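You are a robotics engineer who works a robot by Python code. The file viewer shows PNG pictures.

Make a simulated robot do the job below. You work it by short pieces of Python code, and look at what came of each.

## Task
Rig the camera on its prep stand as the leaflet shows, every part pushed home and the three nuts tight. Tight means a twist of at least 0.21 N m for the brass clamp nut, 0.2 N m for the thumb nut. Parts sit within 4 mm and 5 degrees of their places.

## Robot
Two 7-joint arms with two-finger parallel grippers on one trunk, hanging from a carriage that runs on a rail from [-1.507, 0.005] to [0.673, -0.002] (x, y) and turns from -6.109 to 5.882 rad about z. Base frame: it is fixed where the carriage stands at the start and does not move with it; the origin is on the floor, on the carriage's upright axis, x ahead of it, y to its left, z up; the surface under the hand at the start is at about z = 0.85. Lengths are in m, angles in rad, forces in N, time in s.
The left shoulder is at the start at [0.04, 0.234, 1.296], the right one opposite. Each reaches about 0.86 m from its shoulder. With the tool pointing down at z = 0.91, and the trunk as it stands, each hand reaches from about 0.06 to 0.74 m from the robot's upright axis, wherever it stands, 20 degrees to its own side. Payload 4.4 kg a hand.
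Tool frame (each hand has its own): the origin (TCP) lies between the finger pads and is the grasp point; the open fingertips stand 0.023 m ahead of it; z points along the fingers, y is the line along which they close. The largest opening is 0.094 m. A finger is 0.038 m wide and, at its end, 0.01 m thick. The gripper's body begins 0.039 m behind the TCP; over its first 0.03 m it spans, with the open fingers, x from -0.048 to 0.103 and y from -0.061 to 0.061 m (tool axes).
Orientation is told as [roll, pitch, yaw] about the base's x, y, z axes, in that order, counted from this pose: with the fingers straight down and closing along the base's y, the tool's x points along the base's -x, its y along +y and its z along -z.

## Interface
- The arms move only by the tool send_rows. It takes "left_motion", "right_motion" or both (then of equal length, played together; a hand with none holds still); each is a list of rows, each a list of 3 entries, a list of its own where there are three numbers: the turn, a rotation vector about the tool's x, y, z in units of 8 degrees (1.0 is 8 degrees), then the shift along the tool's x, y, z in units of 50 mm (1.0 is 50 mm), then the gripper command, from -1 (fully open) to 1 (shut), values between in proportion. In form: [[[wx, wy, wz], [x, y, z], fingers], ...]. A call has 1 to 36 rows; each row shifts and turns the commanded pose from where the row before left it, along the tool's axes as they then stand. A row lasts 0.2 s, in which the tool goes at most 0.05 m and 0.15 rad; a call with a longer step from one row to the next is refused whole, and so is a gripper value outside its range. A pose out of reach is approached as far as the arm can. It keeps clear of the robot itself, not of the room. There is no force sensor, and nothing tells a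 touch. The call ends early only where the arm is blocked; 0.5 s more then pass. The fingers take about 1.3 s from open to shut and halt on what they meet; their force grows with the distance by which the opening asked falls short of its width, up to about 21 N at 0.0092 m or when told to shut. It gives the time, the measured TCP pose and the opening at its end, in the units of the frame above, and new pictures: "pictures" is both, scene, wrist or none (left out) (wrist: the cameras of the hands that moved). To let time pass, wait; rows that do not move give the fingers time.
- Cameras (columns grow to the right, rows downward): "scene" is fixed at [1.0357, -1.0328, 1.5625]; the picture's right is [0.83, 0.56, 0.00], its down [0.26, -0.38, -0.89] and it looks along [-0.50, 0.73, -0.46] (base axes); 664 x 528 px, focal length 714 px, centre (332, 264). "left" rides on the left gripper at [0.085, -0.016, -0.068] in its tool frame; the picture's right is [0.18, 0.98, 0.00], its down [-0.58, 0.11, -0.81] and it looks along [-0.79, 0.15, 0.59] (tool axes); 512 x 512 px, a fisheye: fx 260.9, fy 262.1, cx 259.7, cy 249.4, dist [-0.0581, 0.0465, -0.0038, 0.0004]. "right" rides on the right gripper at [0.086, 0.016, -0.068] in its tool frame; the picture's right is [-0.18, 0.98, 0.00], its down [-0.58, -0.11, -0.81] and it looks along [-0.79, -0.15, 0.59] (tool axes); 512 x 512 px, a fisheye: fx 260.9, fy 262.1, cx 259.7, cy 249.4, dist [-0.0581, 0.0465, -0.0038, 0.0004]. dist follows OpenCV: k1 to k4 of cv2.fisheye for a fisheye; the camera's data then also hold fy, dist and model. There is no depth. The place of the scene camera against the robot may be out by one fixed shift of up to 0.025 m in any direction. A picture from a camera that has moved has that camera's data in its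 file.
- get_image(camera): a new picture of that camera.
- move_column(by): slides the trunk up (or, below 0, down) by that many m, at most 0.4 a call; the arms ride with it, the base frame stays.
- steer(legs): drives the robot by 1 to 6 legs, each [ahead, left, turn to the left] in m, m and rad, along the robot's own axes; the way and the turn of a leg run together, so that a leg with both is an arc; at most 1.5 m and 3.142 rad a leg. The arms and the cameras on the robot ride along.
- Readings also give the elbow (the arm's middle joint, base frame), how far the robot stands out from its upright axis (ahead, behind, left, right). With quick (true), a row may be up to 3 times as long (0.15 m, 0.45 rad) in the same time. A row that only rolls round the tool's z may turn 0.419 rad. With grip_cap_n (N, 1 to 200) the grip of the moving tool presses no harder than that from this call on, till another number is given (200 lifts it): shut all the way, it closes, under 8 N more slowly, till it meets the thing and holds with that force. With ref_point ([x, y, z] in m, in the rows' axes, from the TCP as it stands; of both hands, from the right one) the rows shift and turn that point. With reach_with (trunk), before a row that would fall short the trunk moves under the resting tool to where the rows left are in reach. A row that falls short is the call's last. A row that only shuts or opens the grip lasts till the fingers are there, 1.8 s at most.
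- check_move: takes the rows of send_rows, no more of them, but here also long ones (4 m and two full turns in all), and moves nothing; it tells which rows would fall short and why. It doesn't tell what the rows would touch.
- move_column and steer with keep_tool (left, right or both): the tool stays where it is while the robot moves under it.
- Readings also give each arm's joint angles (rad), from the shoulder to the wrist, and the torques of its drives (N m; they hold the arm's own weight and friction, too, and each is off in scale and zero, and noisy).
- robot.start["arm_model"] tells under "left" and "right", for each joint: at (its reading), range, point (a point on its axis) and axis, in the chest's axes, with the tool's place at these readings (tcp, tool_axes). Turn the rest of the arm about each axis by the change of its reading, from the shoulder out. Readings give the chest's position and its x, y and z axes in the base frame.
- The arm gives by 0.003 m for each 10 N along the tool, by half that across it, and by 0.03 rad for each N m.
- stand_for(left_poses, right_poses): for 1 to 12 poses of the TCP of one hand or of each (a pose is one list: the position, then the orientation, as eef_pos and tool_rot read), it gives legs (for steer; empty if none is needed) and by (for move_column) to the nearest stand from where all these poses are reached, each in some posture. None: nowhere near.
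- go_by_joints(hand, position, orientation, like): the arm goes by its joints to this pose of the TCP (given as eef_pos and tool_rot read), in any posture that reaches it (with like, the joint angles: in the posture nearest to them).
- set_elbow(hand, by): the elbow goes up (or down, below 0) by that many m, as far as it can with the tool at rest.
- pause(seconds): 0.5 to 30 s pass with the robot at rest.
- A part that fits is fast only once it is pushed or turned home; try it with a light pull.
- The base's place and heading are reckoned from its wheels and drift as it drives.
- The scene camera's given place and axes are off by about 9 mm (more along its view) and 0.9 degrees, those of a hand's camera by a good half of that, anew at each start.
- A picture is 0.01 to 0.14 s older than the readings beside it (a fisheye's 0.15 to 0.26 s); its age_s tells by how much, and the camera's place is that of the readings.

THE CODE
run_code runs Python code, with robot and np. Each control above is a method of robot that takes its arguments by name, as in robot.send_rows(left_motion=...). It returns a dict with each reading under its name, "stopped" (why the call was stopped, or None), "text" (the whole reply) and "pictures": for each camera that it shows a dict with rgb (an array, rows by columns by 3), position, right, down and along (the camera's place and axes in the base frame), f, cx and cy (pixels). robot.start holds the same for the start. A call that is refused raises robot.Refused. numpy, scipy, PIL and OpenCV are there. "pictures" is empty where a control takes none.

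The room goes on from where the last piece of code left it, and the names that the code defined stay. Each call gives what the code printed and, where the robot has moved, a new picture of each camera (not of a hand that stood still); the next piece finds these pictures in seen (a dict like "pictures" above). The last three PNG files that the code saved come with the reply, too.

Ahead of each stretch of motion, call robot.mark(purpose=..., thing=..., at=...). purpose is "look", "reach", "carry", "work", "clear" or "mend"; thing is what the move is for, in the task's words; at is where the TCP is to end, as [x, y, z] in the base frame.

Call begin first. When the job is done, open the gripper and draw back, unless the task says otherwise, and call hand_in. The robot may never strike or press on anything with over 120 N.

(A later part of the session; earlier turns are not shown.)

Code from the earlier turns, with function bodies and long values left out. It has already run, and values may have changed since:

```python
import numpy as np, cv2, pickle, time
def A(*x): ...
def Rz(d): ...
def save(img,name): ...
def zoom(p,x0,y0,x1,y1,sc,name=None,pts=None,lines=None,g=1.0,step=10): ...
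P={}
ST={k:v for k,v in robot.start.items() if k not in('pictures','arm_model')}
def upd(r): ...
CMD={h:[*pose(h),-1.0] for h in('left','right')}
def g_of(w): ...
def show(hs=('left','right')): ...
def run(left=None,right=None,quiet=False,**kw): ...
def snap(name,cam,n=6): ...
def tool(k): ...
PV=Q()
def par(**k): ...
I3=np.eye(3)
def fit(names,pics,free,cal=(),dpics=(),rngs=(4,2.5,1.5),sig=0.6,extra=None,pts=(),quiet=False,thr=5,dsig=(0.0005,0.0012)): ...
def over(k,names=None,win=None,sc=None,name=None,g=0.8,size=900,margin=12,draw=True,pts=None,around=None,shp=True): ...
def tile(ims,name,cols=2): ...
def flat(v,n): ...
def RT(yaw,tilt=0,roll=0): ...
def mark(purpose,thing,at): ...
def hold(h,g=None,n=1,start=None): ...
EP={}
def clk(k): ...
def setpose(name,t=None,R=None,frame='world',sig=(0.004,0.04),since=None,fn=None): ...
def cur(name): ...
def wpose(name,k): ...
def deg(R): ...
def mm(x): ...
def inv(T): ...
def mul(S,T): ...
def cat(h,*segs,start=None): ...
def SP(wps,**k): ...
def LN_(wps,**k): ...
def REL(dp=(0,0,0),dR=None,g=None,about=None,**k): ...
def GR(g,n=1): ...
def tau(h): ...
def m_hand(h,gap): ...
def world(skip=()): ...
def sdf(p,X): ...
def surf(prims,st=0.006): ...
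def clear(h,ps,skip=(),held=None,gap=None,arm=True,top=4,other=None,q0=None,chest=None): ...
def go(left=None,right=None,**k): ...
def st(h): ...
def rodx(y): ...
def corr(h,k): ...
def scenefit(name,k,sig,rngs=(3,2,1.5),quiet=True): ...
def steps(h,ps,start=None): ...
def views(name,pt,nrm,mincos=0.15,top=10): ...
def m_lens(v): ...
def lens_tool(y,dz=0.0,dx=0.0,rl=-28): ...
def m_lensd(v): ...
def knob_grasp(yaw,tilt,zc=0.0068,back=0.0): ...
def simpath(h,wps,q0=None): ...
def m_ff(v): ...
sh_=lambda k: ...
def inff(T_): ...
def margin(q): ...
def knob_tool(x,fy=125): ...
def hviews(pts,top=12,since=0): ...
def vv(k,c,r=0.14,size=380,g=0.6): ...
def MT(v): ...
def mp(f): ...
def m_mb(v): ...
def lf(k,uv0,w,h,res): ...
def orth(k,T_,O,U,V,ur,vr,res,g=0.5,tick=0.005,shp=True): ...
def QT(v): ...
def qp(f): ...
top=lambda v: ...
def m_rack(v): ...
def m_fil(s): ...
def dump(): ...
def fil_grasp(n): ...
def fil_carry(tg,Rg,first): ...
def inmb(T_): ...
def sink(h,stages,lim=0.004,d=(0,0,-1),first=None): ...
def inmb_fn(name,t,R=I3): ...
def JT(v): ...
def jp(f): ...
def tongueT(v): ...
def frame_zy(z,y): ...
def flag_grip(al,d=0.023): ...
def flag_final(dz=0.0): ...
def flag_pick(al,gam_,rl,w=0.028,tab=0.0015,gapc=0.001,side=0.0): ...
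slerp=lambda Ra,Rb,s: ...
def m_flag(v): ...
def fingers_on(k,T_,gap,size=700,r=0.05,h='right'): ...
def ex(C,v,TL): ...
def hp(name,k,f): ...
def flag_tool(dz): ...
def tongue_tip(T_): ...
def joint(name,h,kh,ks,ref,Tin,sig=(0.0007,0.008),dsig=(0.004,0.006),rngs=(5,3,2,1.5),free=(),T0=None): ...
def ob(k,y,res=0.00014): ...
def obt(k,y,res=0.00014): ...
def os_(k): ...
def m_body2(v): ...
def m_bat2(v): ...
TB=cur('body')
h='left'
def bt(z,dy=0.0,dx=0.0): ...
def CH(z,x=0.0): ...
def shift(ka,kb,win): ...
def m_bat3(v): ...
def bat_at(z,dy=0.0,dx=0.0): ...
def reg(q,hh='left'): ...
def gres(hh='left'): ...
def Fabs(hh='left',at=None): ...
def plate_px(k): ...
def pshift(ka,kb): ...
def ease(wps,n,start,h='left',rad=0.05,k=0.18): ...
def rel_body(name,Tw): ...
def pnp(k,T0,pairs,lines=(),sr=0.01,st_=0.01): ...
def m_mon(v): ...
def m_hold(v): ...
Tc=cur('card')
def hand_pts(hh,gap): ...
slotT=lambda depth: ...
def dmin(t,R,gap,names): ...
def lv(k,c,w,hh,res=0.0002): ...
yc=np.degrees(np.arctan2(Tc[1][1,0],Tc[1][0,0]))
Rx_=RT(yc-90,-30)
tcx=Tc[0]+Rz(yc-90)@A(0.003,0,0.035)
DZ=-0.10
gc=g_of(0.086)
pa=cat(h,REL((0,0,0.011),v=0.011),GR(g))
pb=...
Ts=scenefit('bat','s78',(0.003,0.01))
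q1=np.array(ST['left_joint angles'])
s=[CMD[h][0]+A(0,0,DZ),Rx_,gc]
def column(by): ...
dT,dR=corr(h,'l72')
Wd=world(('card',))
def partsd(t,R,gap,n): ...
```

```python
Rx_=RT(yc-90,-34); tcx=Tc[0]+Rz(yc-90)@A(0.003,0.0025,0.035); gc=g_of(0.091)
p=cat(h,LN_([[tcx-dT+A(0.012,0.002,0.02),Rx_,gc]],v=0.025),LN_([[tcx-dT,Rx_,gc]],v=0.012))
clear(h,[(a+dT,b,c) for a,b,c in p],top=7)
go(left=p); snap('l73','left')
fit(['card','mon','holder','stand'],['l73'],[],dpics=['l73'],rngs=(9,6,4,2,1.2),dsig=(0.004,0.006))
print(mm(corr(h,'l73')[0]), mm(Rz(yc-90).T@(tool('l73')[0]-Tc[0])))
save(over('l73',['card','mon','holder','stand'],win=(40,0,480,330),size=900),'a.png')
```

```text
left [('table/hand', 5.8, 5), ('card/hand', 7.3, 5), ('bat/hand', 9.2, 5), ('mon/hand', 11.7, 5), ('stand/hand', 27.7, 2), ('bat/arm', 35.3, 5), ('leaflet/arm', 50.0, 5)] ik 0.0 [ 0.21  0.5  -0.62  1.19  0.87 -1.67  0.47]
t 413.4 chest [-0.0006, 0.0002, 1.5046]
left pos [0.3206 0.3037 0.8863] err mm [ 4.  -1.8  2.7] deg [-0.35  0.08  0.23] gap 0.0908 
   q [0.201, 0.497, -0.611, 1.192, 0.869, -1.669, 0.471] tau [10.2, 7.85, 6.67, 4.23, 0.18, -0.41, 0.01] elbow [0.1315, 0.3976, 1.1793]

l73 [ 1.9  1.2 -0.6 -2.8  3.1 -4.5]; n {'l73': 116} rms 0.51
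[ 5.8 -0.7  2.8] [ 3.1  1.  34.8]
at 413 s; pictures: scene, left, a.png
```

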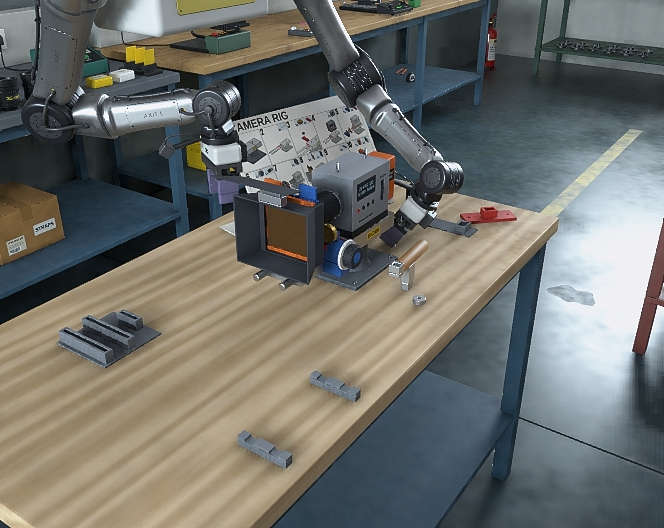

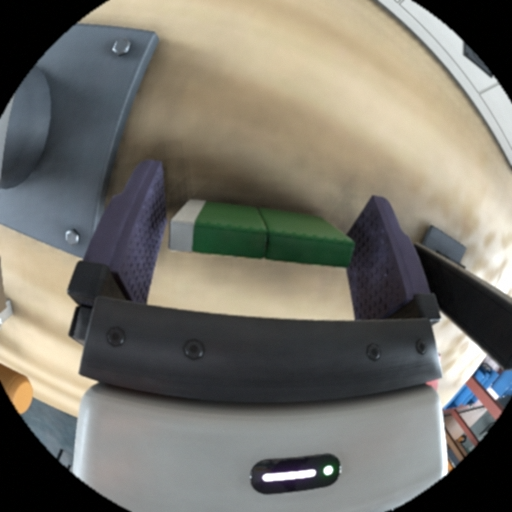

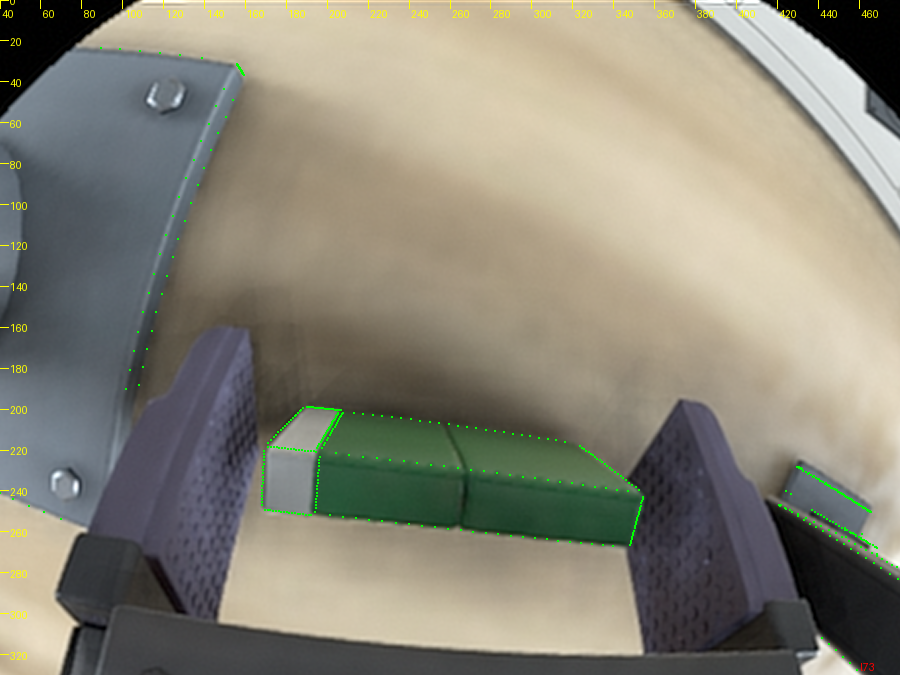

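```python
run(left=hold(h,1.0),quiet=True); t0=tau(h); st(h)
mark('carry','media card',tcx+A(0.10,0.018,0))
t,R,g=CMD[h]
p=ease([[t+A(0.003,0.0005,0.004),R,1.0],[t+A(0.10,0.018,0.004),R,1.0]],12,CMD[h],rad=0.003)
print(steps(h,p))
go(left=p); snap('l74','left'); snap('s80','scene')
Tin_c=mul(inv(tool('l73')),Tc)
f=setpose('card',*Tin_c,frame='left',sig=(0.002,0.02),since=clk('l74')-0.2)
fit(['card'],['l74'],[f],rngs=(5,3,2,1.2)); Tin_c=cur('card')
fit(['card','holder','han','mon'],['l74','s80'],[],dpics=['l74'],rngs=(6,4,2,1.2),dsig=(0.004,0.006))
Tw=mul(tool('l74'),Tin_c); print(mm(Tw[0]),deg(Tw[1]@Rz(yc).T))
save(over('l74',['card','mon','holder','han'],win=(0,0,512,330),size=900),'a.png')
```

```text
z [320.4 303.8 886.4] err [ 3.8 -1.7  2.8] [-0.35  0.08  0.23] F [0. 0. 0.] q7 0.471 tau7 -0.03 gap 0.0718 t 414.7
[0.   0.01]
t 417.5 chest [-0.0006, 0.0001, 1.5045]
left pos [0.4205 0.3221 0.8896] err mm [ 3.9 -1.4  2. ] deg [-0.35  0.08  0.23] gap 0.0717 
   q [0.511, 0.361, -0.641, 0.695, 0.838, -1.628, 0.255] tau [15.32, 6.1, 5.57, 3.73, 0.04, -0.49, 0.02] elbow [0.2386, 0.3492, 1.2094]
card1_x=0.2(0.7) card1_y=-0.6(0.5) card1_z=-0.1(0.7) card1_rx=13.0(12.4) card1_ry=2.1(18.1) card1_rz=-11.2(14.2)
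n {'l74': 24} rms 0.45

l74 [-0.4  1.5  0.  -2.1 -0.1 -0.3]; n {'l74': 68, 's80': 208} rms 0.45
[417.6 321.9 855.3] [-0.22 -0.09  1.22]
at 417 s; pictures: scene, left, a.png
```

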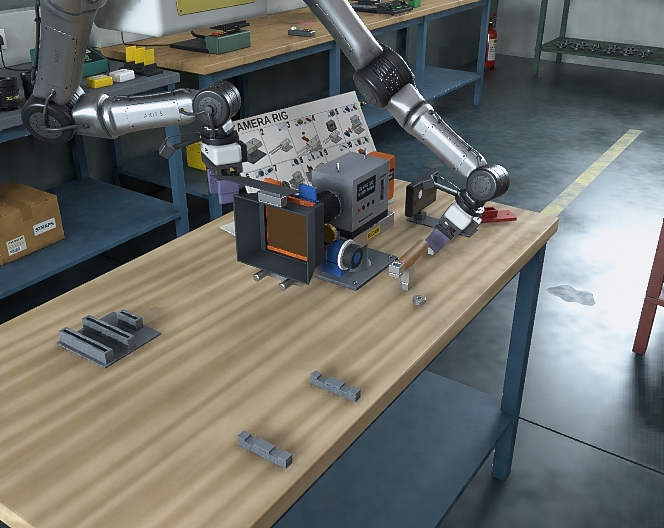

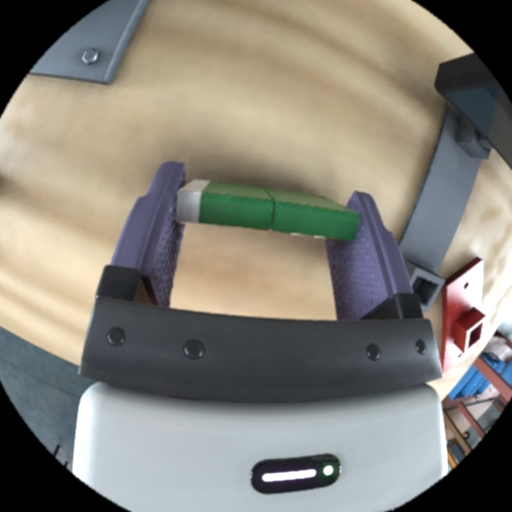

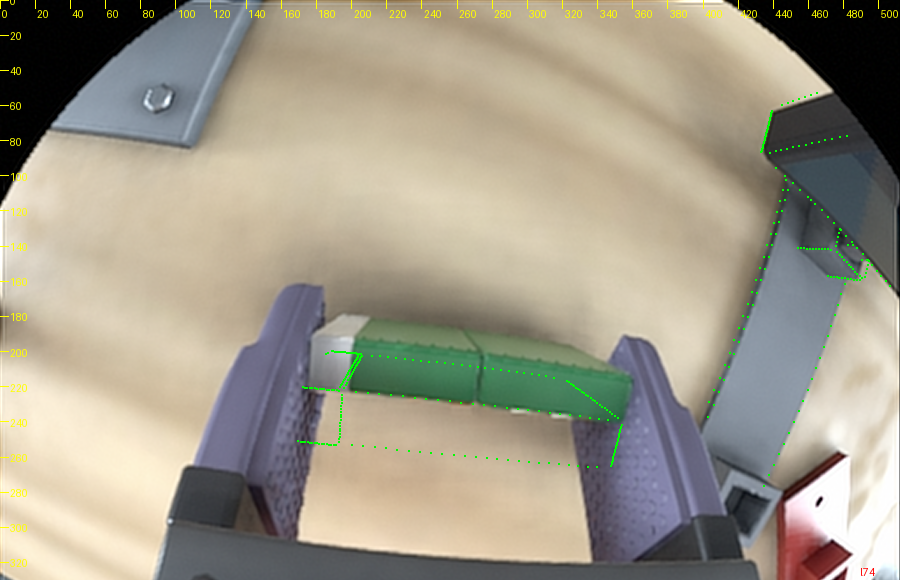

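```python
EP['card'].pop()
P['l74'].pop('d',None)
fit(['holder','mon','stand'],['l74'],[],dpics=['l74'],rngs=(6,4,2,1.2),dsig=(0.004,0.006)); print(mm(corr(h,'l74')[0]))
Tw=mul(tool('l74'),Tin_c)
f=setpose('card',Tw[0]+Rz(11)@A(-0.0105,0,-0.003),Rz(yc),sig=(0.004,0.1),since=clk('l74')-0.2)
fit(['card'],['l74'],[f],rngs=(7,5,3,2,1.2)); Tw=cur('card'); print(mm(Tw[0]),deg(Tw[1]@Rz(yc).T), mm(Rz(yc-90).T@(tool('l74')[0]-Tw[0])))
tile([over('l74',['card'],size=800),over('s80',['card'],around=(Tw[0],0.07),size=600)],'a.png')
```

```text
l74 [-0.9  1.7 -0.3 -1.2 -1.4 -1.8]; n {'l74': 61} rms 0.35
[3.1 0.7 2. ]
card1_x=-0.6(0.2) card1_y=2.1(0.3) card1_z=0.5(0.4) card1_rx=33.9(9.0) card1_ry=6.1(5.4) card1_rz=15.8(3.1)
n {'l74': 65} rms 0.44
[406.3 322.2 852.4] [1.94 0.35 0.91] [13.6 -0.6 37.1]
at 417 s; pictures: a.png
```

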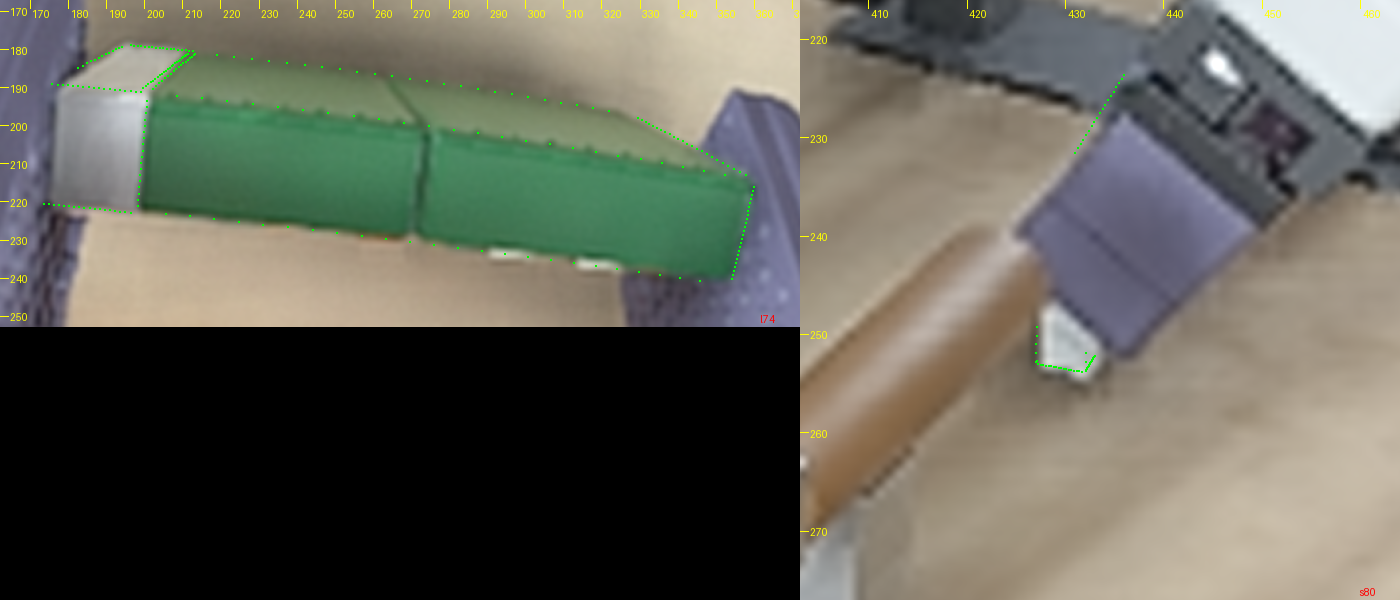

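```python
yc2=yc+0.9; cc=A(Tw[0][0],Tw[0][1],0.8515); dT=A(0.003,0.0005,0.002)
pa=cat(h,REL((0,0,-0.0012),v=0.004),GR(g_of(0.088)))
t,R,g=pa[-1]
R2=RT(yc2-180,0); t2=cc+Rz(yc2)@A(-0.0357,0,0.040)
pb=cat(h,SP([[t+A(0.003,0,0.048),slerp(R,RT(yc-90,0),0.4),g],[A(0.418,0.305,0.95),RT(-30,-8),g_of(0.065)],[t2-dT+A(0,0,0.045),R2,g_of(0.04)]],v=0.025,wv=0.14,rad=0.015),start=pa[-1])
setpose('card',cc,Rz(yc2),sig=(0.002,0.02),since=ST['clock']+0.1)
print(len(pb),steps(h,pb,pa[-1])); clear(h,[(a+dT,b,c) for a,b,c in pb],top=6)
mark('clear','media card',pb[2][0]); run(left=pa,quiet=True)
mark('reach','media card',t2); go(left=pb); snap('l75','left'); snap('s81','scene')
par(cbx=(cc[0],0.005),cby=(cc[1],0.005),cba=(np.radians(yc2),0.1)); EP['card'][-1]={'frame':'world','fn':lambda v:flat(v,'cb'),'from':EP['card'][-1]['from']}
fit(['card','holder','mon','stand','han','body'],['l75','s81'],['cbx','cby','cba'],dpics=['l75'],rngs=(7,5,3,2,1.2),dsig=(0.003,0.005))
Tc=cur('card'); print(mm(Tc[0]),deg(Tc[1]),mm(corr(h,'l75')[0]),deg(corr(h,'l75')[1]))
tile([over('l75',['card','holder','mon'],win=(60,0,460,330),size=800),over('s81',['card'],around=(Tc[0],0.07),size=600)],'a.png')
```

```text
14 [0.139 0.023]
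left [('card/hand', 7.2, 0), ('bat/hand', 31.3, 2), ('table/hand', 31.6, 0), ('bat/arm', 34.1, 13), ('stand/hand', 37.4, 13), ('holder/hand', 46.4, 0)] ik 0.0 [ 0.36  0.7  -0.95  1.51  0.74 -1.24 -0.7 ]
t 421.7 chest [-0.0007, 0.0001, 1.5041]
left pos [0.4147 0.2863 0.9345] err mm [ 4.1 -0.5 -0. ] deg [-0.05  0.22  0.24] gap 0.0406 
   q [0.367, 0.698, -0.96, 1.504, 0.749, -1.234, -0.693] tau [12.47, 8.43, 8.28, 3.84, -0.08, 0.19, -0.07] elbow [0.168, 0.4556, 1.232]
cbx=408.9(0.3) cby=322.5(0.3) cba=1774.5(3.6)
l75 [ 1.4  2.3 -0.2 -4.3  2.   3.1]; n {'l75': 178, 's81': 440} rms 0.5
[408.9 322.5 851.5] [  0.     0.   101.67] [5.1 1.9 1. ] [-0.4   0.34  0.29]
at 422 s; pictures: scene, left, a.png
```

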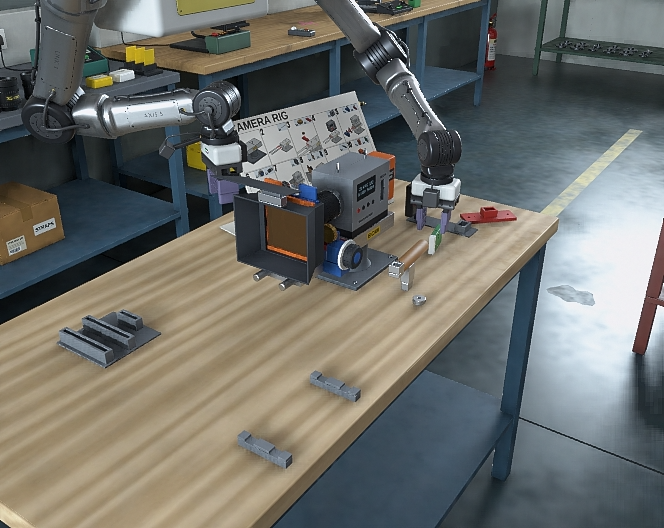

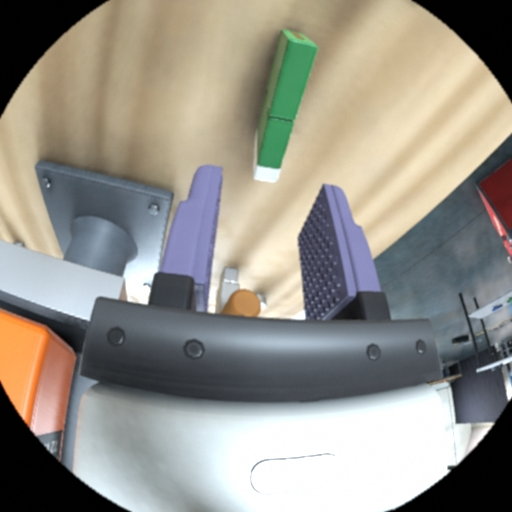

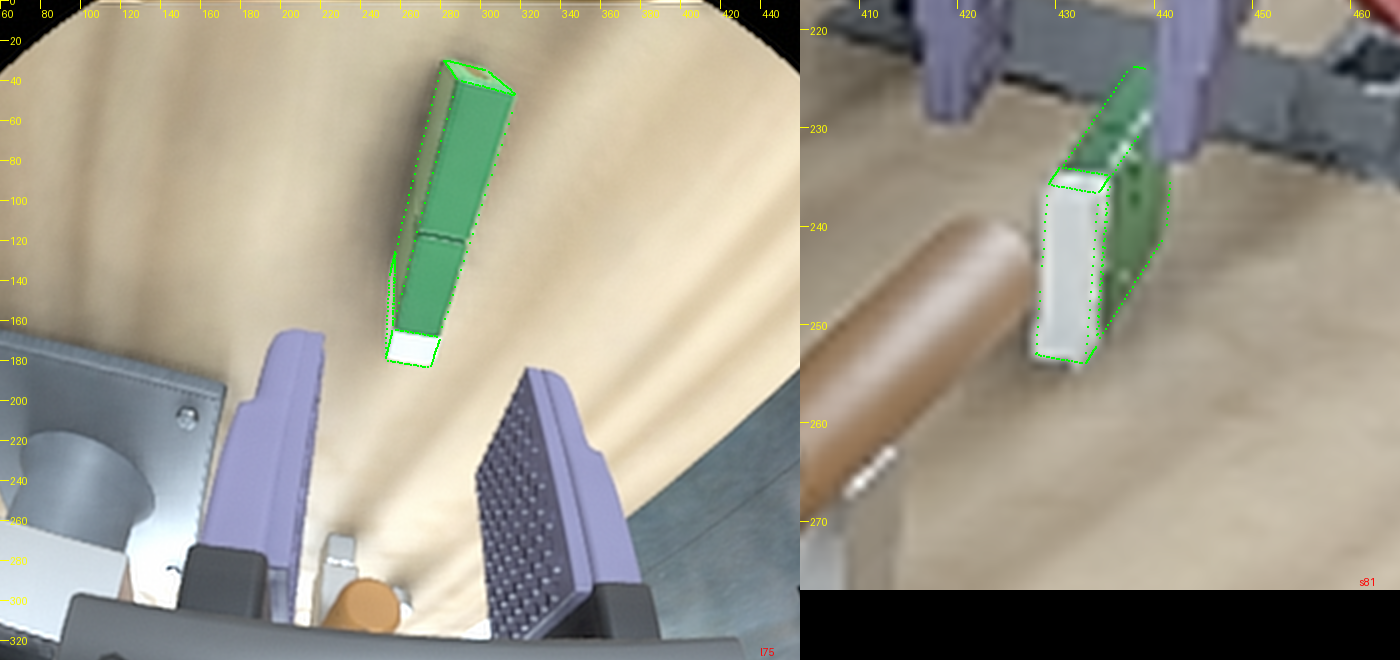

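```python
dT,dR=corr(h,'l75'); yc2=np.degrees(np.arctan2(Tc[1][1,0],Tc[1][0,0]))
R2=dR.T@RT(yc2-180,0); t2=Tc[0]+Tc[1]@A(-0.0355,0,0.041)
go(left=cat(h,LN_([[t2-dT,R2,g_of(0.024)]],v=0.022)),quiet=True); snap('l76','left')
fit(['card','stand'],['l76'],[],dpics=['l76'],rngs=(7,5,3,2,1.2),dsig=(0.003,0.005))
e_=mul(inv(Tc),tool('l76')); print(mm(e_[0]),deg(e_[1]@RT(180,0).T))
save(over('l76',['card'],win=(140,0,400,330),size=700),'a.png')
```

```text
l76 [ 1.   1.1 -0.6 -6.9  0.3  1.4]; n {'l76': 131} rms 0.5
[-35.1   1.   41.8] [-0.06  0.24 -0.1 ]
at 423 s; pictures: scene, left, a.png
```

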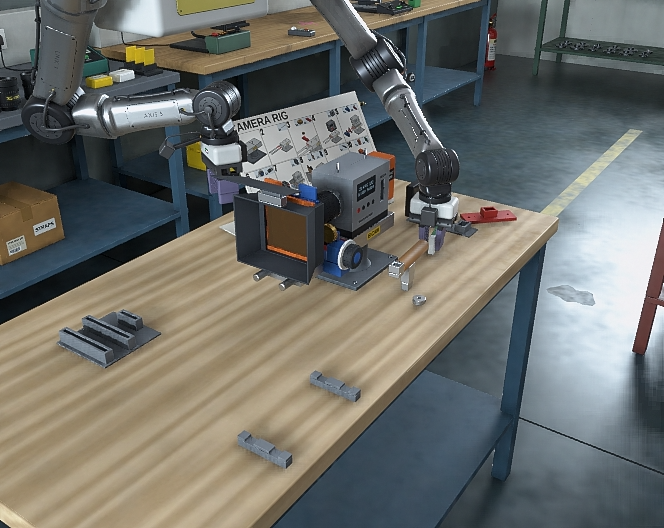

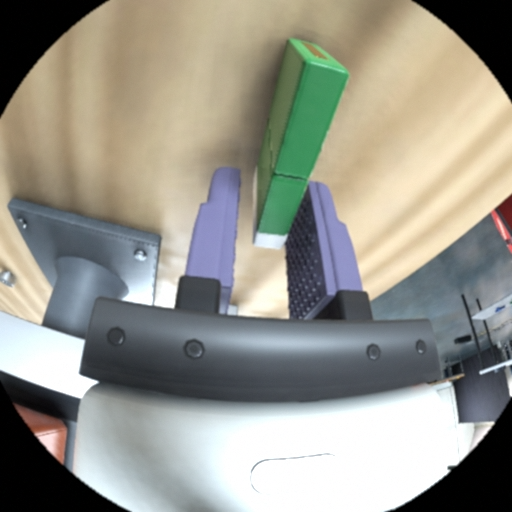

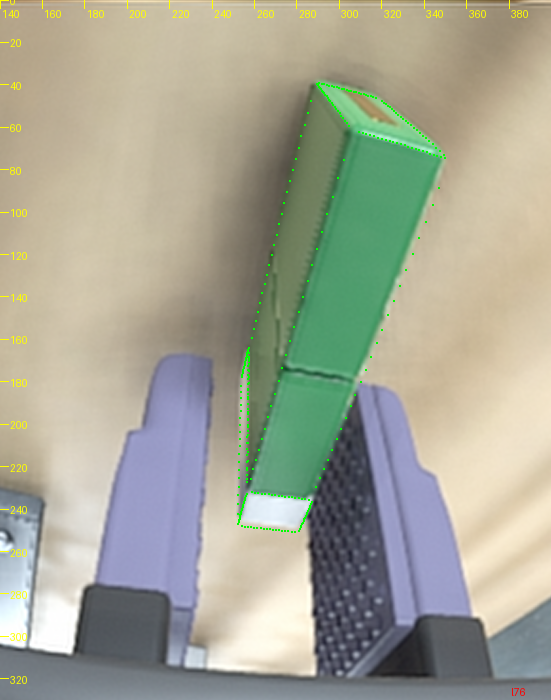

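```python
run(left=hold(h,1.0),quiet=True); t0=tau(h); st(h); snap('l77','left')
mark('carry','media card',mul(slotT(-0.012),mul(inv(Tc),tool('l76')))[0])
go(left=cat(h,REL((0,0,0.018),v=0.009)),quiet=True); st(h); snap('l78','left'); snap('s82','scene')
Tin_c=mul(inv(tool('l76')),Tc)
for k in('l77','l78'):
    f=setpose('card',*Tin_c,frame='left',sig=(0.002,0.02),since=clk(k)-0.1); fit(['card'],[k],[f],rngs=(7,5,3,2,1.2)); Ti=cur('card'); print(mm(inv(Ti)[0]),deg(inv(Ti)[1]@RT(180,0).T))
Tin_c=Ti
tile([over(k,['card'],win=(140,0,400,330),size=600) for k in('l77','l78')],'a.png')
```

```text
z [413.6 286.7 893.8] err [2.6 0.9 2.2] [-0.15  0.27  0.29] F [0. 0. 0.] q7 -0.745 tau7 -0.04 gap 0.0116 t 423.6
z [413.9 285.4 912.1] err [ 2.9 -0.4  2.5] [-0.24  0.14  0.29] F [ 0.1 -0.7 -0.8] q7 -0.721 tau7 -0.02 gap 0.0115 t 424.5
card3_x=0.5(0.2) card3_y=-1.1(0.3) card3_z=-0.4(0.2) card3_rx=18.4(7.7) card3_ry=13.6(3.0) card3_rz=1.3(3.9)
n {'l77': 50} rms 0.38
[-35.    0.7  41.9] [-1.11  1.02 -0.02]
card4_x=0.1(0.2) card4_y=-0.9(0.1) card4_z=-0.1(0.2) card4_rx=15.4(3.3) card4_ry=6.1(4.2) card4_rz=2.9(3.4)
n {'l78': 55} rms 0.39
[-34.9   0.7  41.9] [-0.94  0.59  0.07]
at 425 s; pictures: scene, left, a.png
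```

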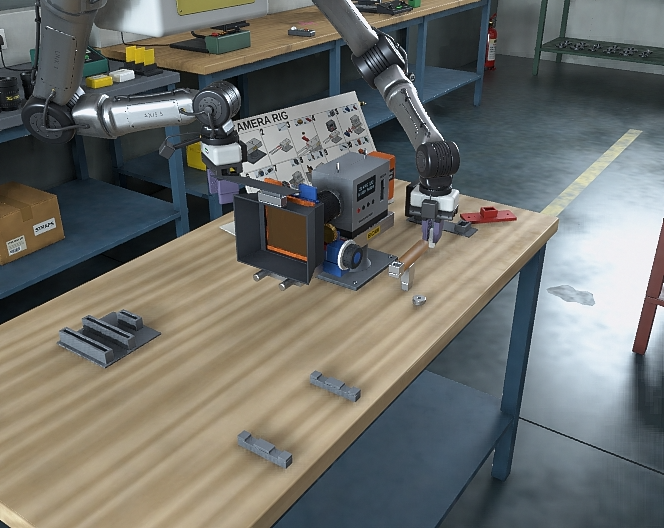

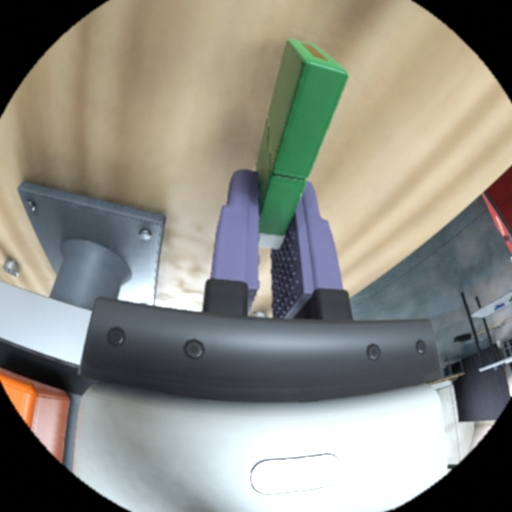

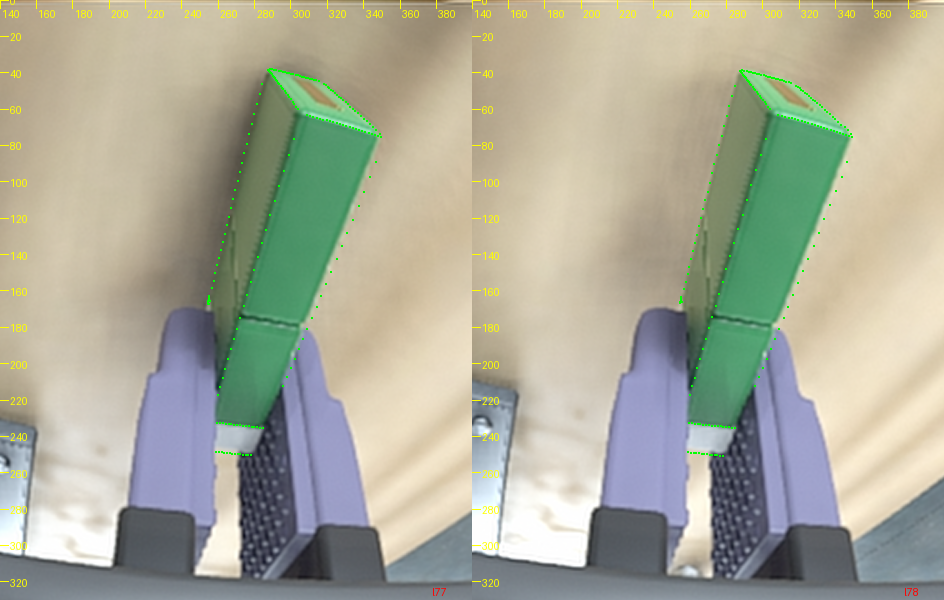

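```python
EP['card'].pop(); EP['card'].pop()
Ti0=inv((A(-0.035,0.0002,0.0418),RT(180,0)))
f=setpose('card',*Ti0,frame='left',sig=(0.001,0.005),since=clk('l77')-0.1)
fit(['card'],['l77','l78','l76','l75'],[f,'d_w','d_h','d_ch','d_cw','d_l'],rngs=(4,2,1.2)); Tin_c=cur('card'); print(mm(inv(Tin_c)[0]),deg(inv(Tin_c)[1]@RT(180,0).T))
ks=views('body',(0.048,0.043,0.067),(1,0,0),mincos=0.3,top=10)
tile([orth(k,wpose('body',k),(PV.c_w,0,0),(0,1,0),(0,0,-1),(0.026,0.062),(-0.10,-0.035),0.00012) for k in ks[:10]],'a.png',5)
```

```text
d_l=35.8(0.1) d_w=5.7(0.0) d_h=42.7(0.2) d_cw=6.0(0.1) d_ch=0.4(0.3) card3_x=0.5(0.1) card3_y=-0.2(0.1) card3_z=-0.3(0.2) card3_rx=-2.7(2.8) card3_ry=12.0(2.7) card3_rz=3.1(2.3)
n {'l77': 58, 'l78': 63, 'l76': 81, 'l75': 91} rms 0.54
[-35.   -0.2  41.9] [0.15 0.69 0.18]
[(0.56, 'r11', 0.32), (0.57, 'r12', 0.31), (0.63, 'l24', 0.57), (0.63, 'l28', 0.57), (0.63, 'l40', 0.6), (0.66, 'r16', 0.61), (0.69, 'l23', 0.53), (0.7, 't11', 0.68), (0.73, 'l26', 0.71), (0.73, 'l27', 0.71)]
at 425 s; pictures: a.png
```

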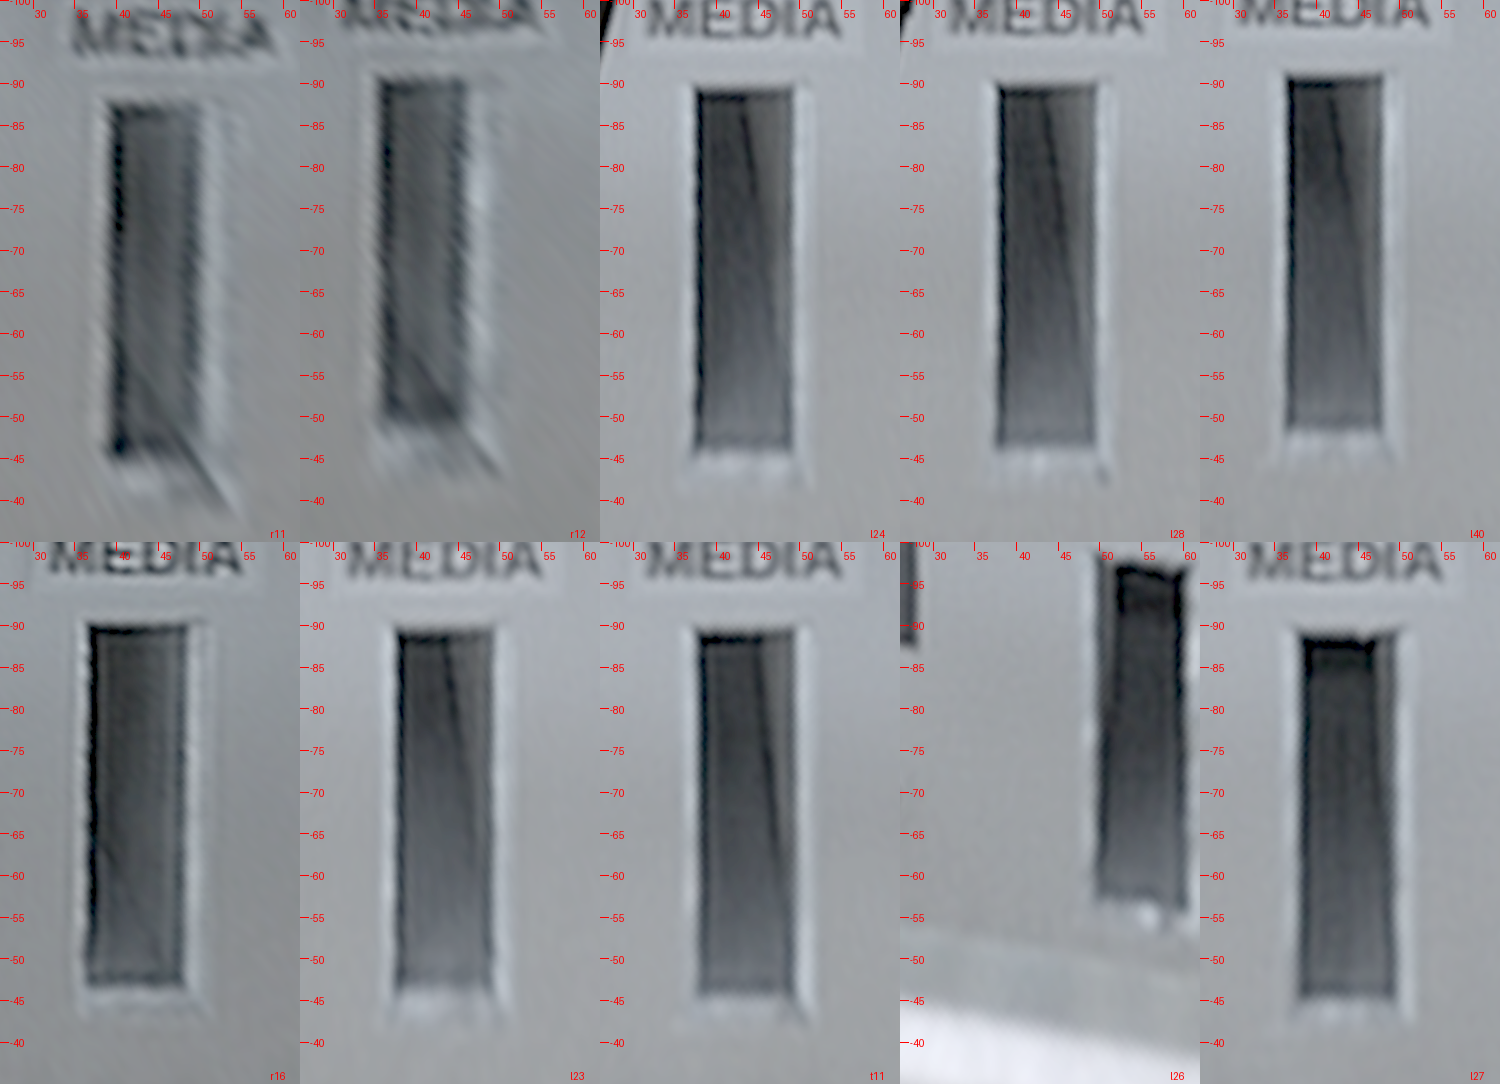

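```python
def slotT(depth,dy=0.0,dz=0.0): return mul(TB,(A(PV.c_w+PV.d_l-depth,0.0435+dy,0.0664-(PV.d_h+PV.d_ch)/2+dz),Rz(180)))
def ct(depth,**k): return mul(slotT(depth,**k),inv(Tin_c))
dT=A(0.004,0.0005,0.002); e=ct(-0.010); e=(e[0]-dT,e[1])
pc=ease([[A(0.425,0.275,0.985),RT(-72,0),1.0],[A(0.447,0.225,1.048),RT(-35,0),1.0],[e[0]+A(0.012,0.004,0.001),e[1],1.0],[e[0],e[1],1.0]],24,CMD[h],rad=0.03)
print(steps(h,pc)); clear(h,[(a+dT,b,c) for a,b,c in pc],skip=('card',),held='card',gap=0.012,top=7)
clear(h,[(*ct(d),1.0) for d in(0,0.02,0.04,0.05)],skip=('card',),gap=0.012,top=4)
go(left=pc); snap('l79','left'); snap('s83','scene')
```

```text
[0.137 0.012]
left [('body/held', 10.0, 23), ('body/hand', 17.5, 23), ('table/held', 21.5, 0), ('bat/arm', 24.0, 0), ('stand/hand', 32.6, 1), ('bat/hand', 36.0, 0), ('table/hand', 40.3, 0)] ik 0.0 [ 0.32  0.42 -0.67  1.77  0.53 -1.74  0.7 ]
left [('body/hand', 1.2, 3), ('bat/hand', 22.1, 3), ('leaflet/arm', 23.0, 3), ('body/arm', 41.7, 3)] ik 0.0 [ 0.12  0.38 -0.55  1.95  0.39 -1.82  0.66]
t 429.7 chest [-0.0007, 0.0001, 1.5041]
left pos [0.4353 0.1667 1.0488] err mm [ 5.5 -1.3  1.1] deg [ 0.1   0.06 -0.07] gap 0.0115 
   q [0.326, 0.415, -0.677, 1.768, 0.525, -1.744, 0.707] tau [12.82, 3.15, 7.51, 5.84, -0.1, 0.07, -0.02] elbow [0.1745, 0.3676, 1.1818]
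at 430 s; pictures: scene, left
```

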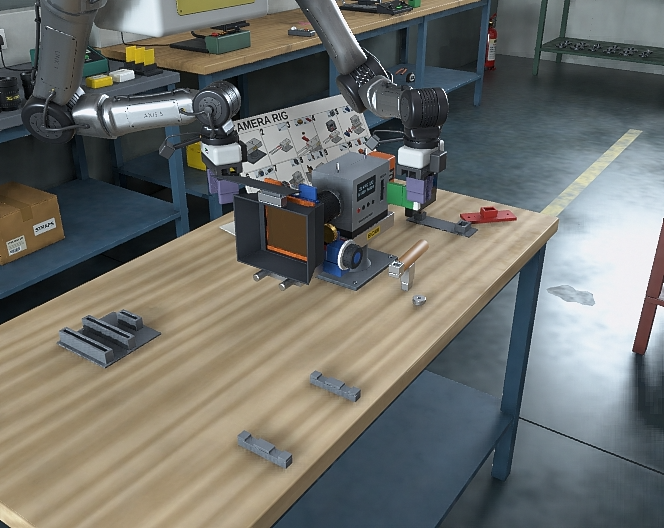

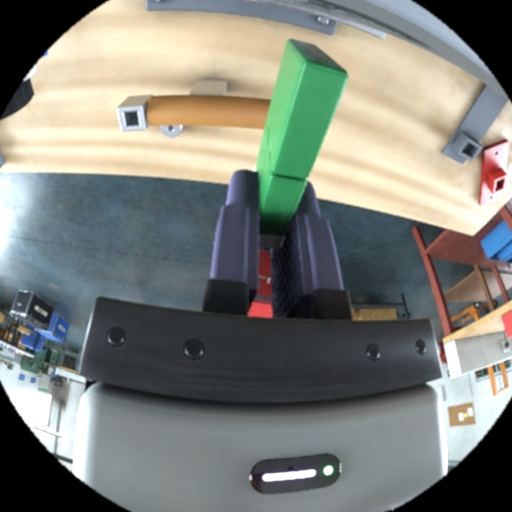

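```python
def card_off(Tw):
    e=mul(inv(slotT(0)),Tw); tip=e[0]+e[1]@A(PV.d_l,0,0.0213)-A(PV.d_l,0,0.0213)
    return 'tip(in,y,z)',mm(tip*A(1,-1,1)),deg(Rz(180)@e[1]@Rz(180))
fit(['body','stand','han','holder','top','n1','card'],['l79'],[],dpics=['l79'],rngs=(7,5,3,2,1.2),dsig=(0.004,0.006))
print(card_off(mul(tool('l79'),Tin_c)), mm(corr(h,'l79')[0]))
Ts=scenefit('card','s83',(0.004,0.005)); print('scene',card_off(Ts))
Tw,ims=joint('card','left','l79','s83',['body','stand','han','holder','top'],Tin_c,rngs=(3,2,1.2)); print('joint',card_off(Tw))
tile([over('l79',['body','stand','han','holder','top','card'],win=(80,0,512,250),size=900),over('s83',['body','card'],around=(Tw[0]+A(-0.02,0,0.02),0.06),size=620)],'a.png')
```

```text
l79 [ 0.7  3.2  3.  -1.9 -7.8 -1.6]; n {'l79': 344} rms 0.5
('tip(in,y,z)', array([-12.4,   1.3,   2.2]), array([ 0.03, -0.45, -0.25])) [6.2 1.5 4.8]
scene ('tip(in,y,z)', array([-13.7,   0. ,  -0.6]), array([ 0.02, -0.47, -0.22]))
card4_x=-0.0(0.1) card4_y=0.3(0.3) card4_z=0.2(0.3) card4_rx=-5.6(3.5) card4_ry=-4.7(2.3) card4_rz=0.6(3.1)
l79 [ 0.7  3.5  3.1 -2.7 -7.7 -1.8]; n {'l79': 315, 's83': 491} rms 0.48
joint ('tip(in,y,z)', array([-12.3,   1.7,   2.2]), array([-0.29, -0.72, -0.22]))
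at 430 s; pictures: a.png
```

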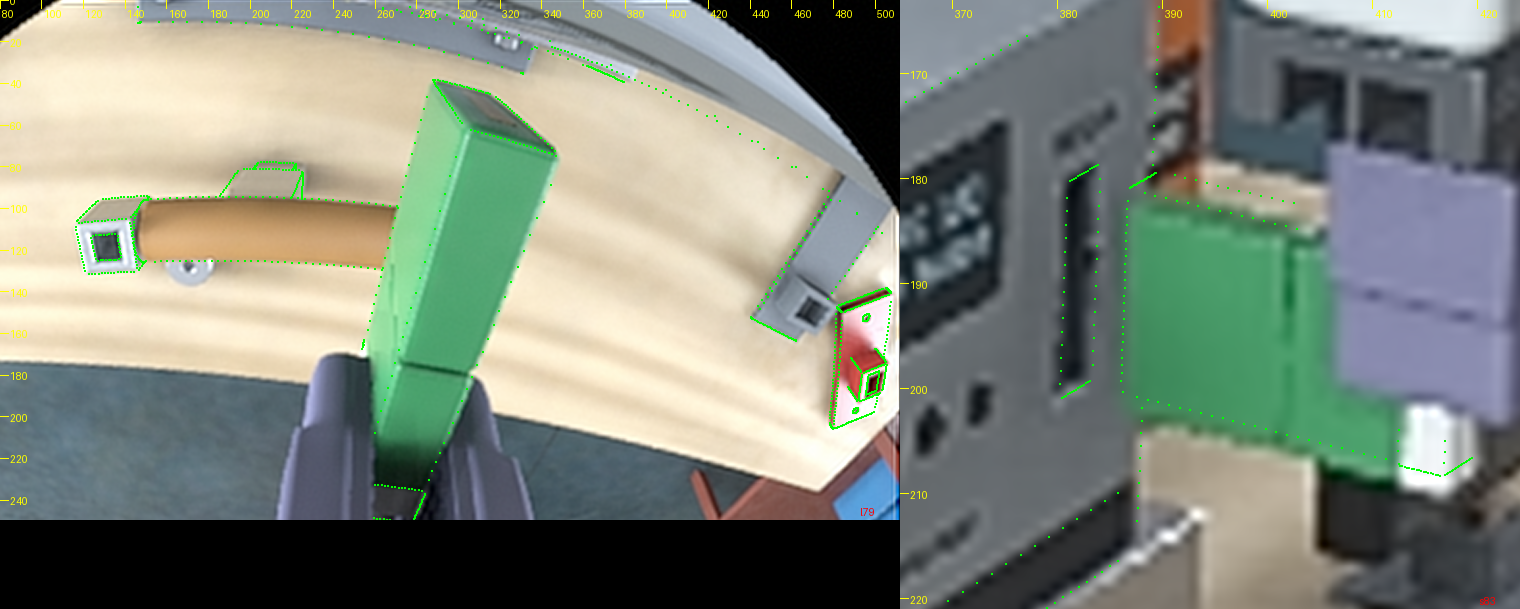

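```python
print(mm(inv(TB)[0]+inv(TB)[1]@P['l79']['position']))
tile([zoom(P['l79'],220,0,512,130,5,g=0.8), zoom(P['s83'],372,170,424,216,14,g=0.7)],'a.png',1)
```

```text
[ 48.4  27.9 150.2]
at 430 s; pictures: a.png
```

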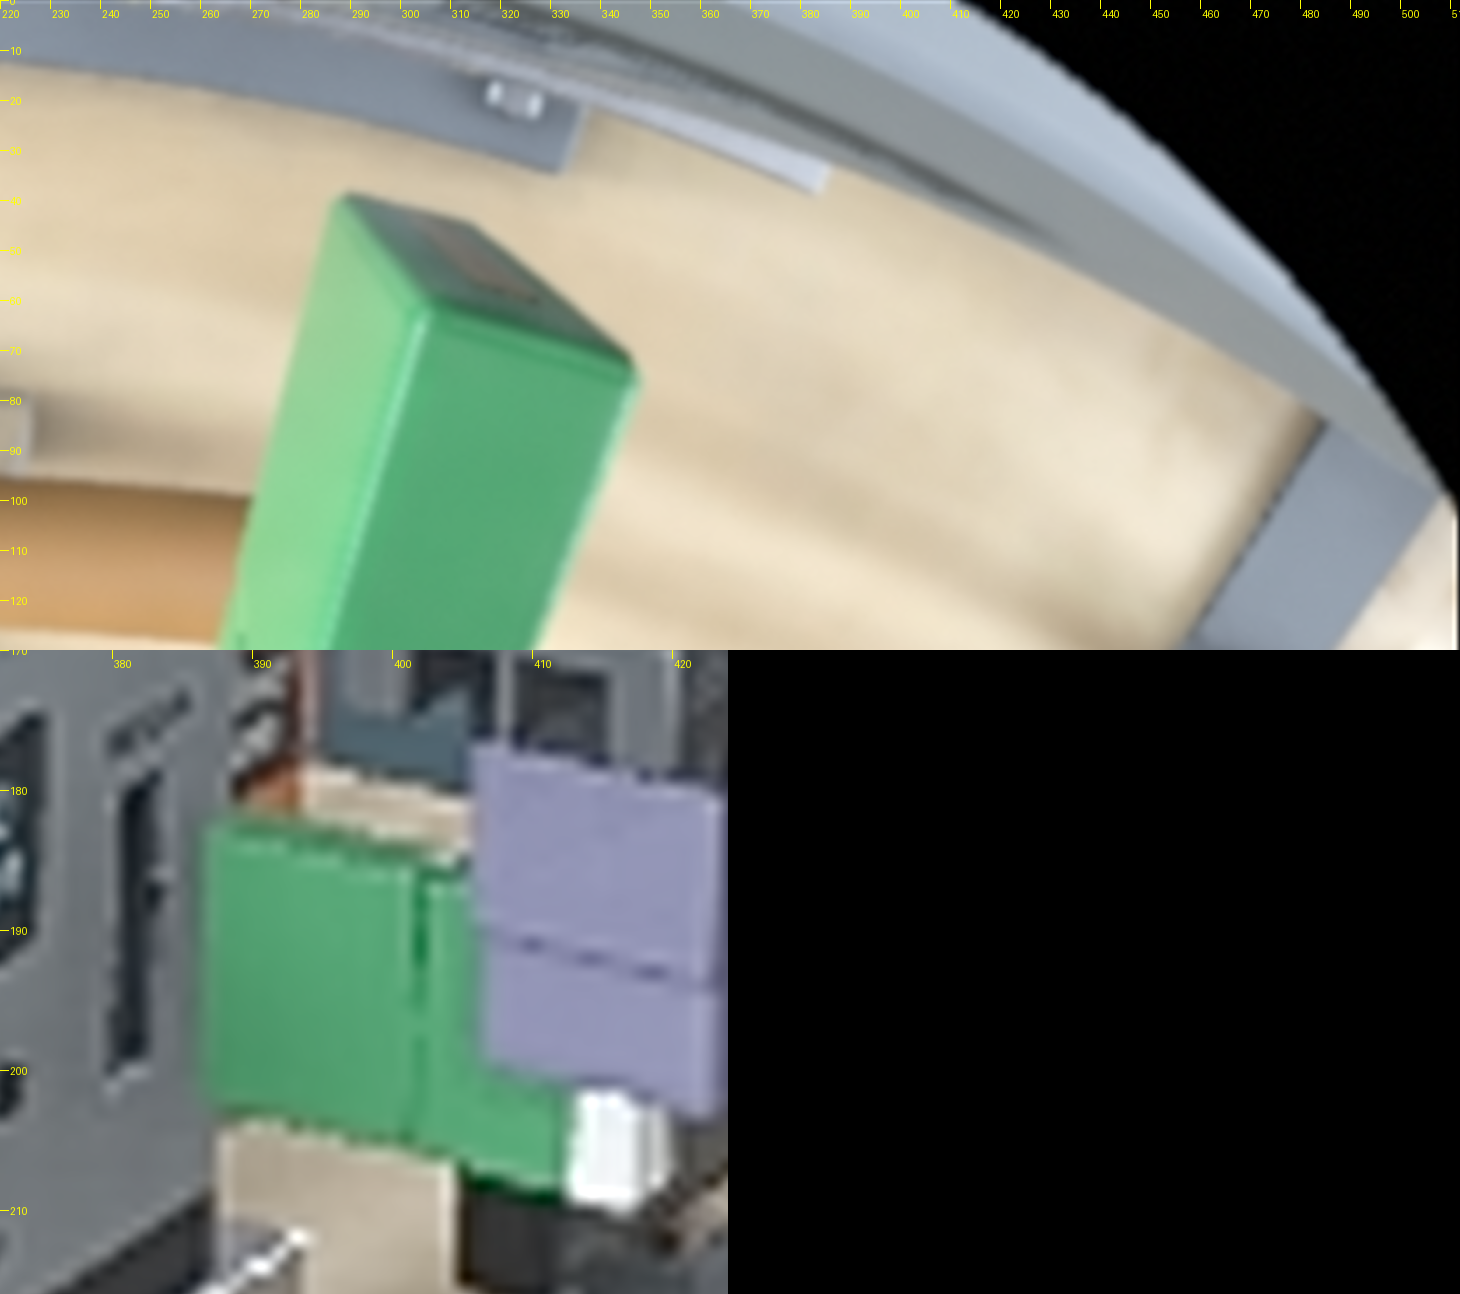

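```python
d0=P['l79']['d'].copy(); P['l79']['d']=A(d0[0]+0.0018,d0[1]-0.001,d0[2]-0.003,d0[3],0.0,d0[5])
print(card_off(mul(tool('l79'),Tin_c)))
Tw,ims=joint('card','left','l79','s83',['body','stand','han','holder'],Tin_c,sig=(0.0004,0.003),rngs=(3,2,1.2),dsig=(0.004,0.004)); print('joint',card_off(Tw),mm(inv(TB)[0]+inv(TB)[1]@P['l79']['position']))
f=setpose('card',*Tw,sig=(0.003,0.003),since=clk('s83'))
fit(['card'],['s83'],[f],rngs=(2,1.2)); print('scene',card_off(cur('card'))); im2=over('s83',['body','card'],around=(Tw[0]+A(-0.02,0,0.02),0.06),size=620); EP['card'].pop()
tile([over('l79',['body','stand','han','holder','top','card'],win=(80,0,512,250),size=900),im2],'a.png')
```

```text
('tip(in,y,z)', array([-14. ,   0.7,  -0.1]), array([-0.02,  0.  , -0.26]))
card4_x=-0.6(0.1) card4_y=-0.2(0.3) card4_z=0.8(0.3) card4_rx=4.4(2.9) card4_ry=-5.3(2.0) card4_rz=1.1(2.6)
l79 [ 1.8  2.2  1.8  2.1 -3.4 -0.6]; n {'l79': 211, 's83': 420} rms 0.49
joint ('tip(in,y,z)', array([-13.4,   0.3,   0.5]), array([ 0.23, -0.3 , -0.2 ])) [ 49.8  26.1 149.2]
card4_x=0.6(1.4) card4_y=-0.6(2.4) card4_z=-0.9(1.2) card4_rx=-0.1(3.0) card4_ry=-0.2(2.9) card4_rz=0.2(3.0)
n {'s83': 36} rms 0.32
scene ('tip(in,y,z)', array([-13.9,  -0.2,  -0.4]), array([ 0.23, -0.31, -0.19]))
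at 430 s; pictures: a.png
```

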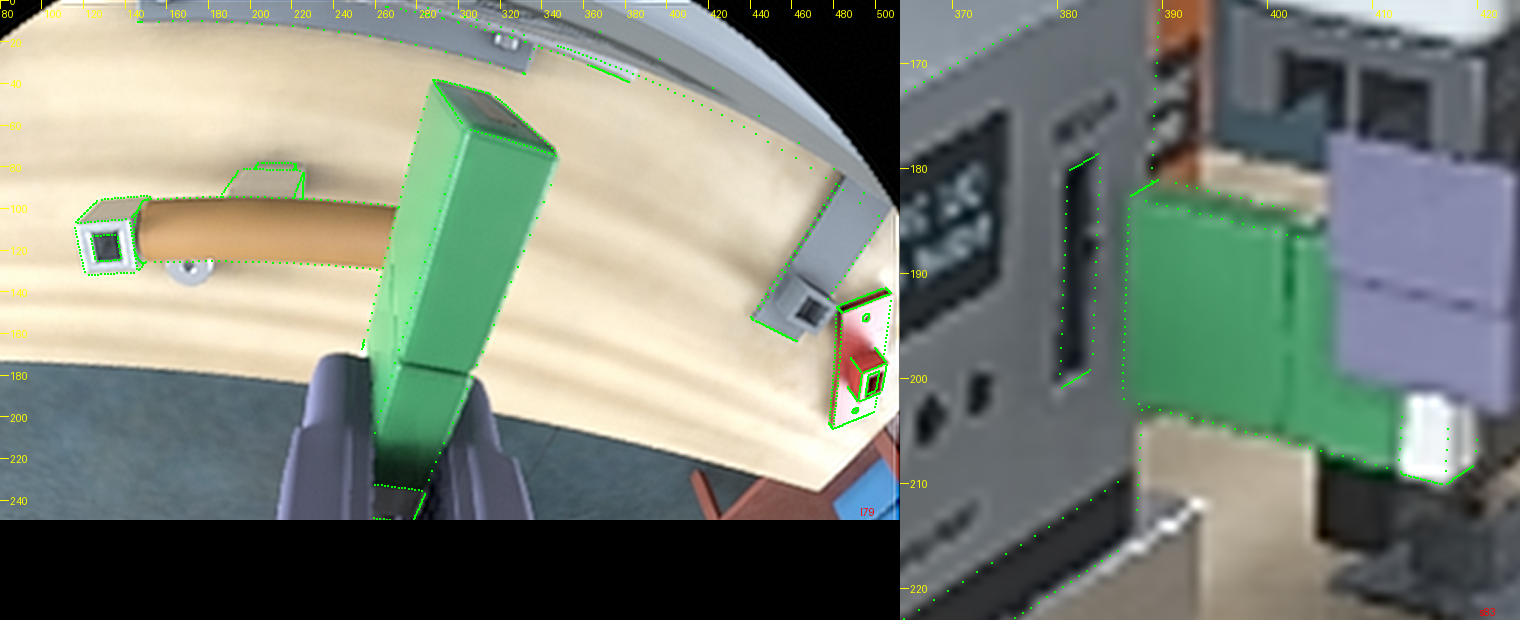

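```python
din=-TB[1][:,0]; mark('work','media card',CMD[h][0]+din*0.064)
t0=tau(h)
ok=sink(h,[(0.011,0.011),(0.004,0.005),(0.004,0.005),(0.005,0.005)],lim=0.003,d=din); print(ok)
snap('l80','left'); snap('s84','scene')
f=setpose('card',*mul(slotT(0.010),(A(0,0,0),I3)),sig=(0.003,0.003),since=clk('s84'))
fit(['card'],['s84'],[f],rngs=(3,2,1.2)); print('scene',card_off(cur('card'))); im2=over('s84',['body','card'],around=(Tw[0]+A(-0.03,0,0.02),0.06),size=620); EP['card'].pop()
tile([im2],'a.png',1)
```

```text
z [ 421.7  166.1 1050.5] err [ 2.9 -2.   2.8] [ 0.1   0.06 -0.07] F [0.3 0.2 0.6] q7 0.723 tau7 -0.04 gap 0.0115 t 430.3
z [ 418.9  167.8 1049.8] err [ 4.1 -0.3  2.1] [ 0.1  -0.06 -0.07] F [ 0.9 -0.1  0.5] q7 0.726 tau7 0.01 gap 0.0115 t 430.8
z [ 414.3  166.7 1050.4] err [ 3.5 -1.4  2.7] [ 0.21  0.35 -0.01] F [-0.1 -0.   1.8] q7 0.731 tau7 -0.04 gap 0.0115 t 431.2
z [ 410.6  167.  1049.6] err [ 4.8 -1.2  1.9] [ 0.1   0.35 -0.13] F [-0.1  0.   4.4] q7 0.737 tau7 -0.04 gap 0.0115 t 431.8
True
card4_x=-0.1(1.4) card4_y=-0.3(2.5) card4_z=-0.2(1.2) card4_rx=-0.1(3.0) card4_ry=-0.1(3.0) card4_rz=0.1(3.0)
n {'s84': 24} rms 0.37
scene ('tip(in,y,z)', array([10.1, -0.3, -0.2]), array([-0., -0.,  0.]))
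at 432 s; pictures: scene, left, a.png
```

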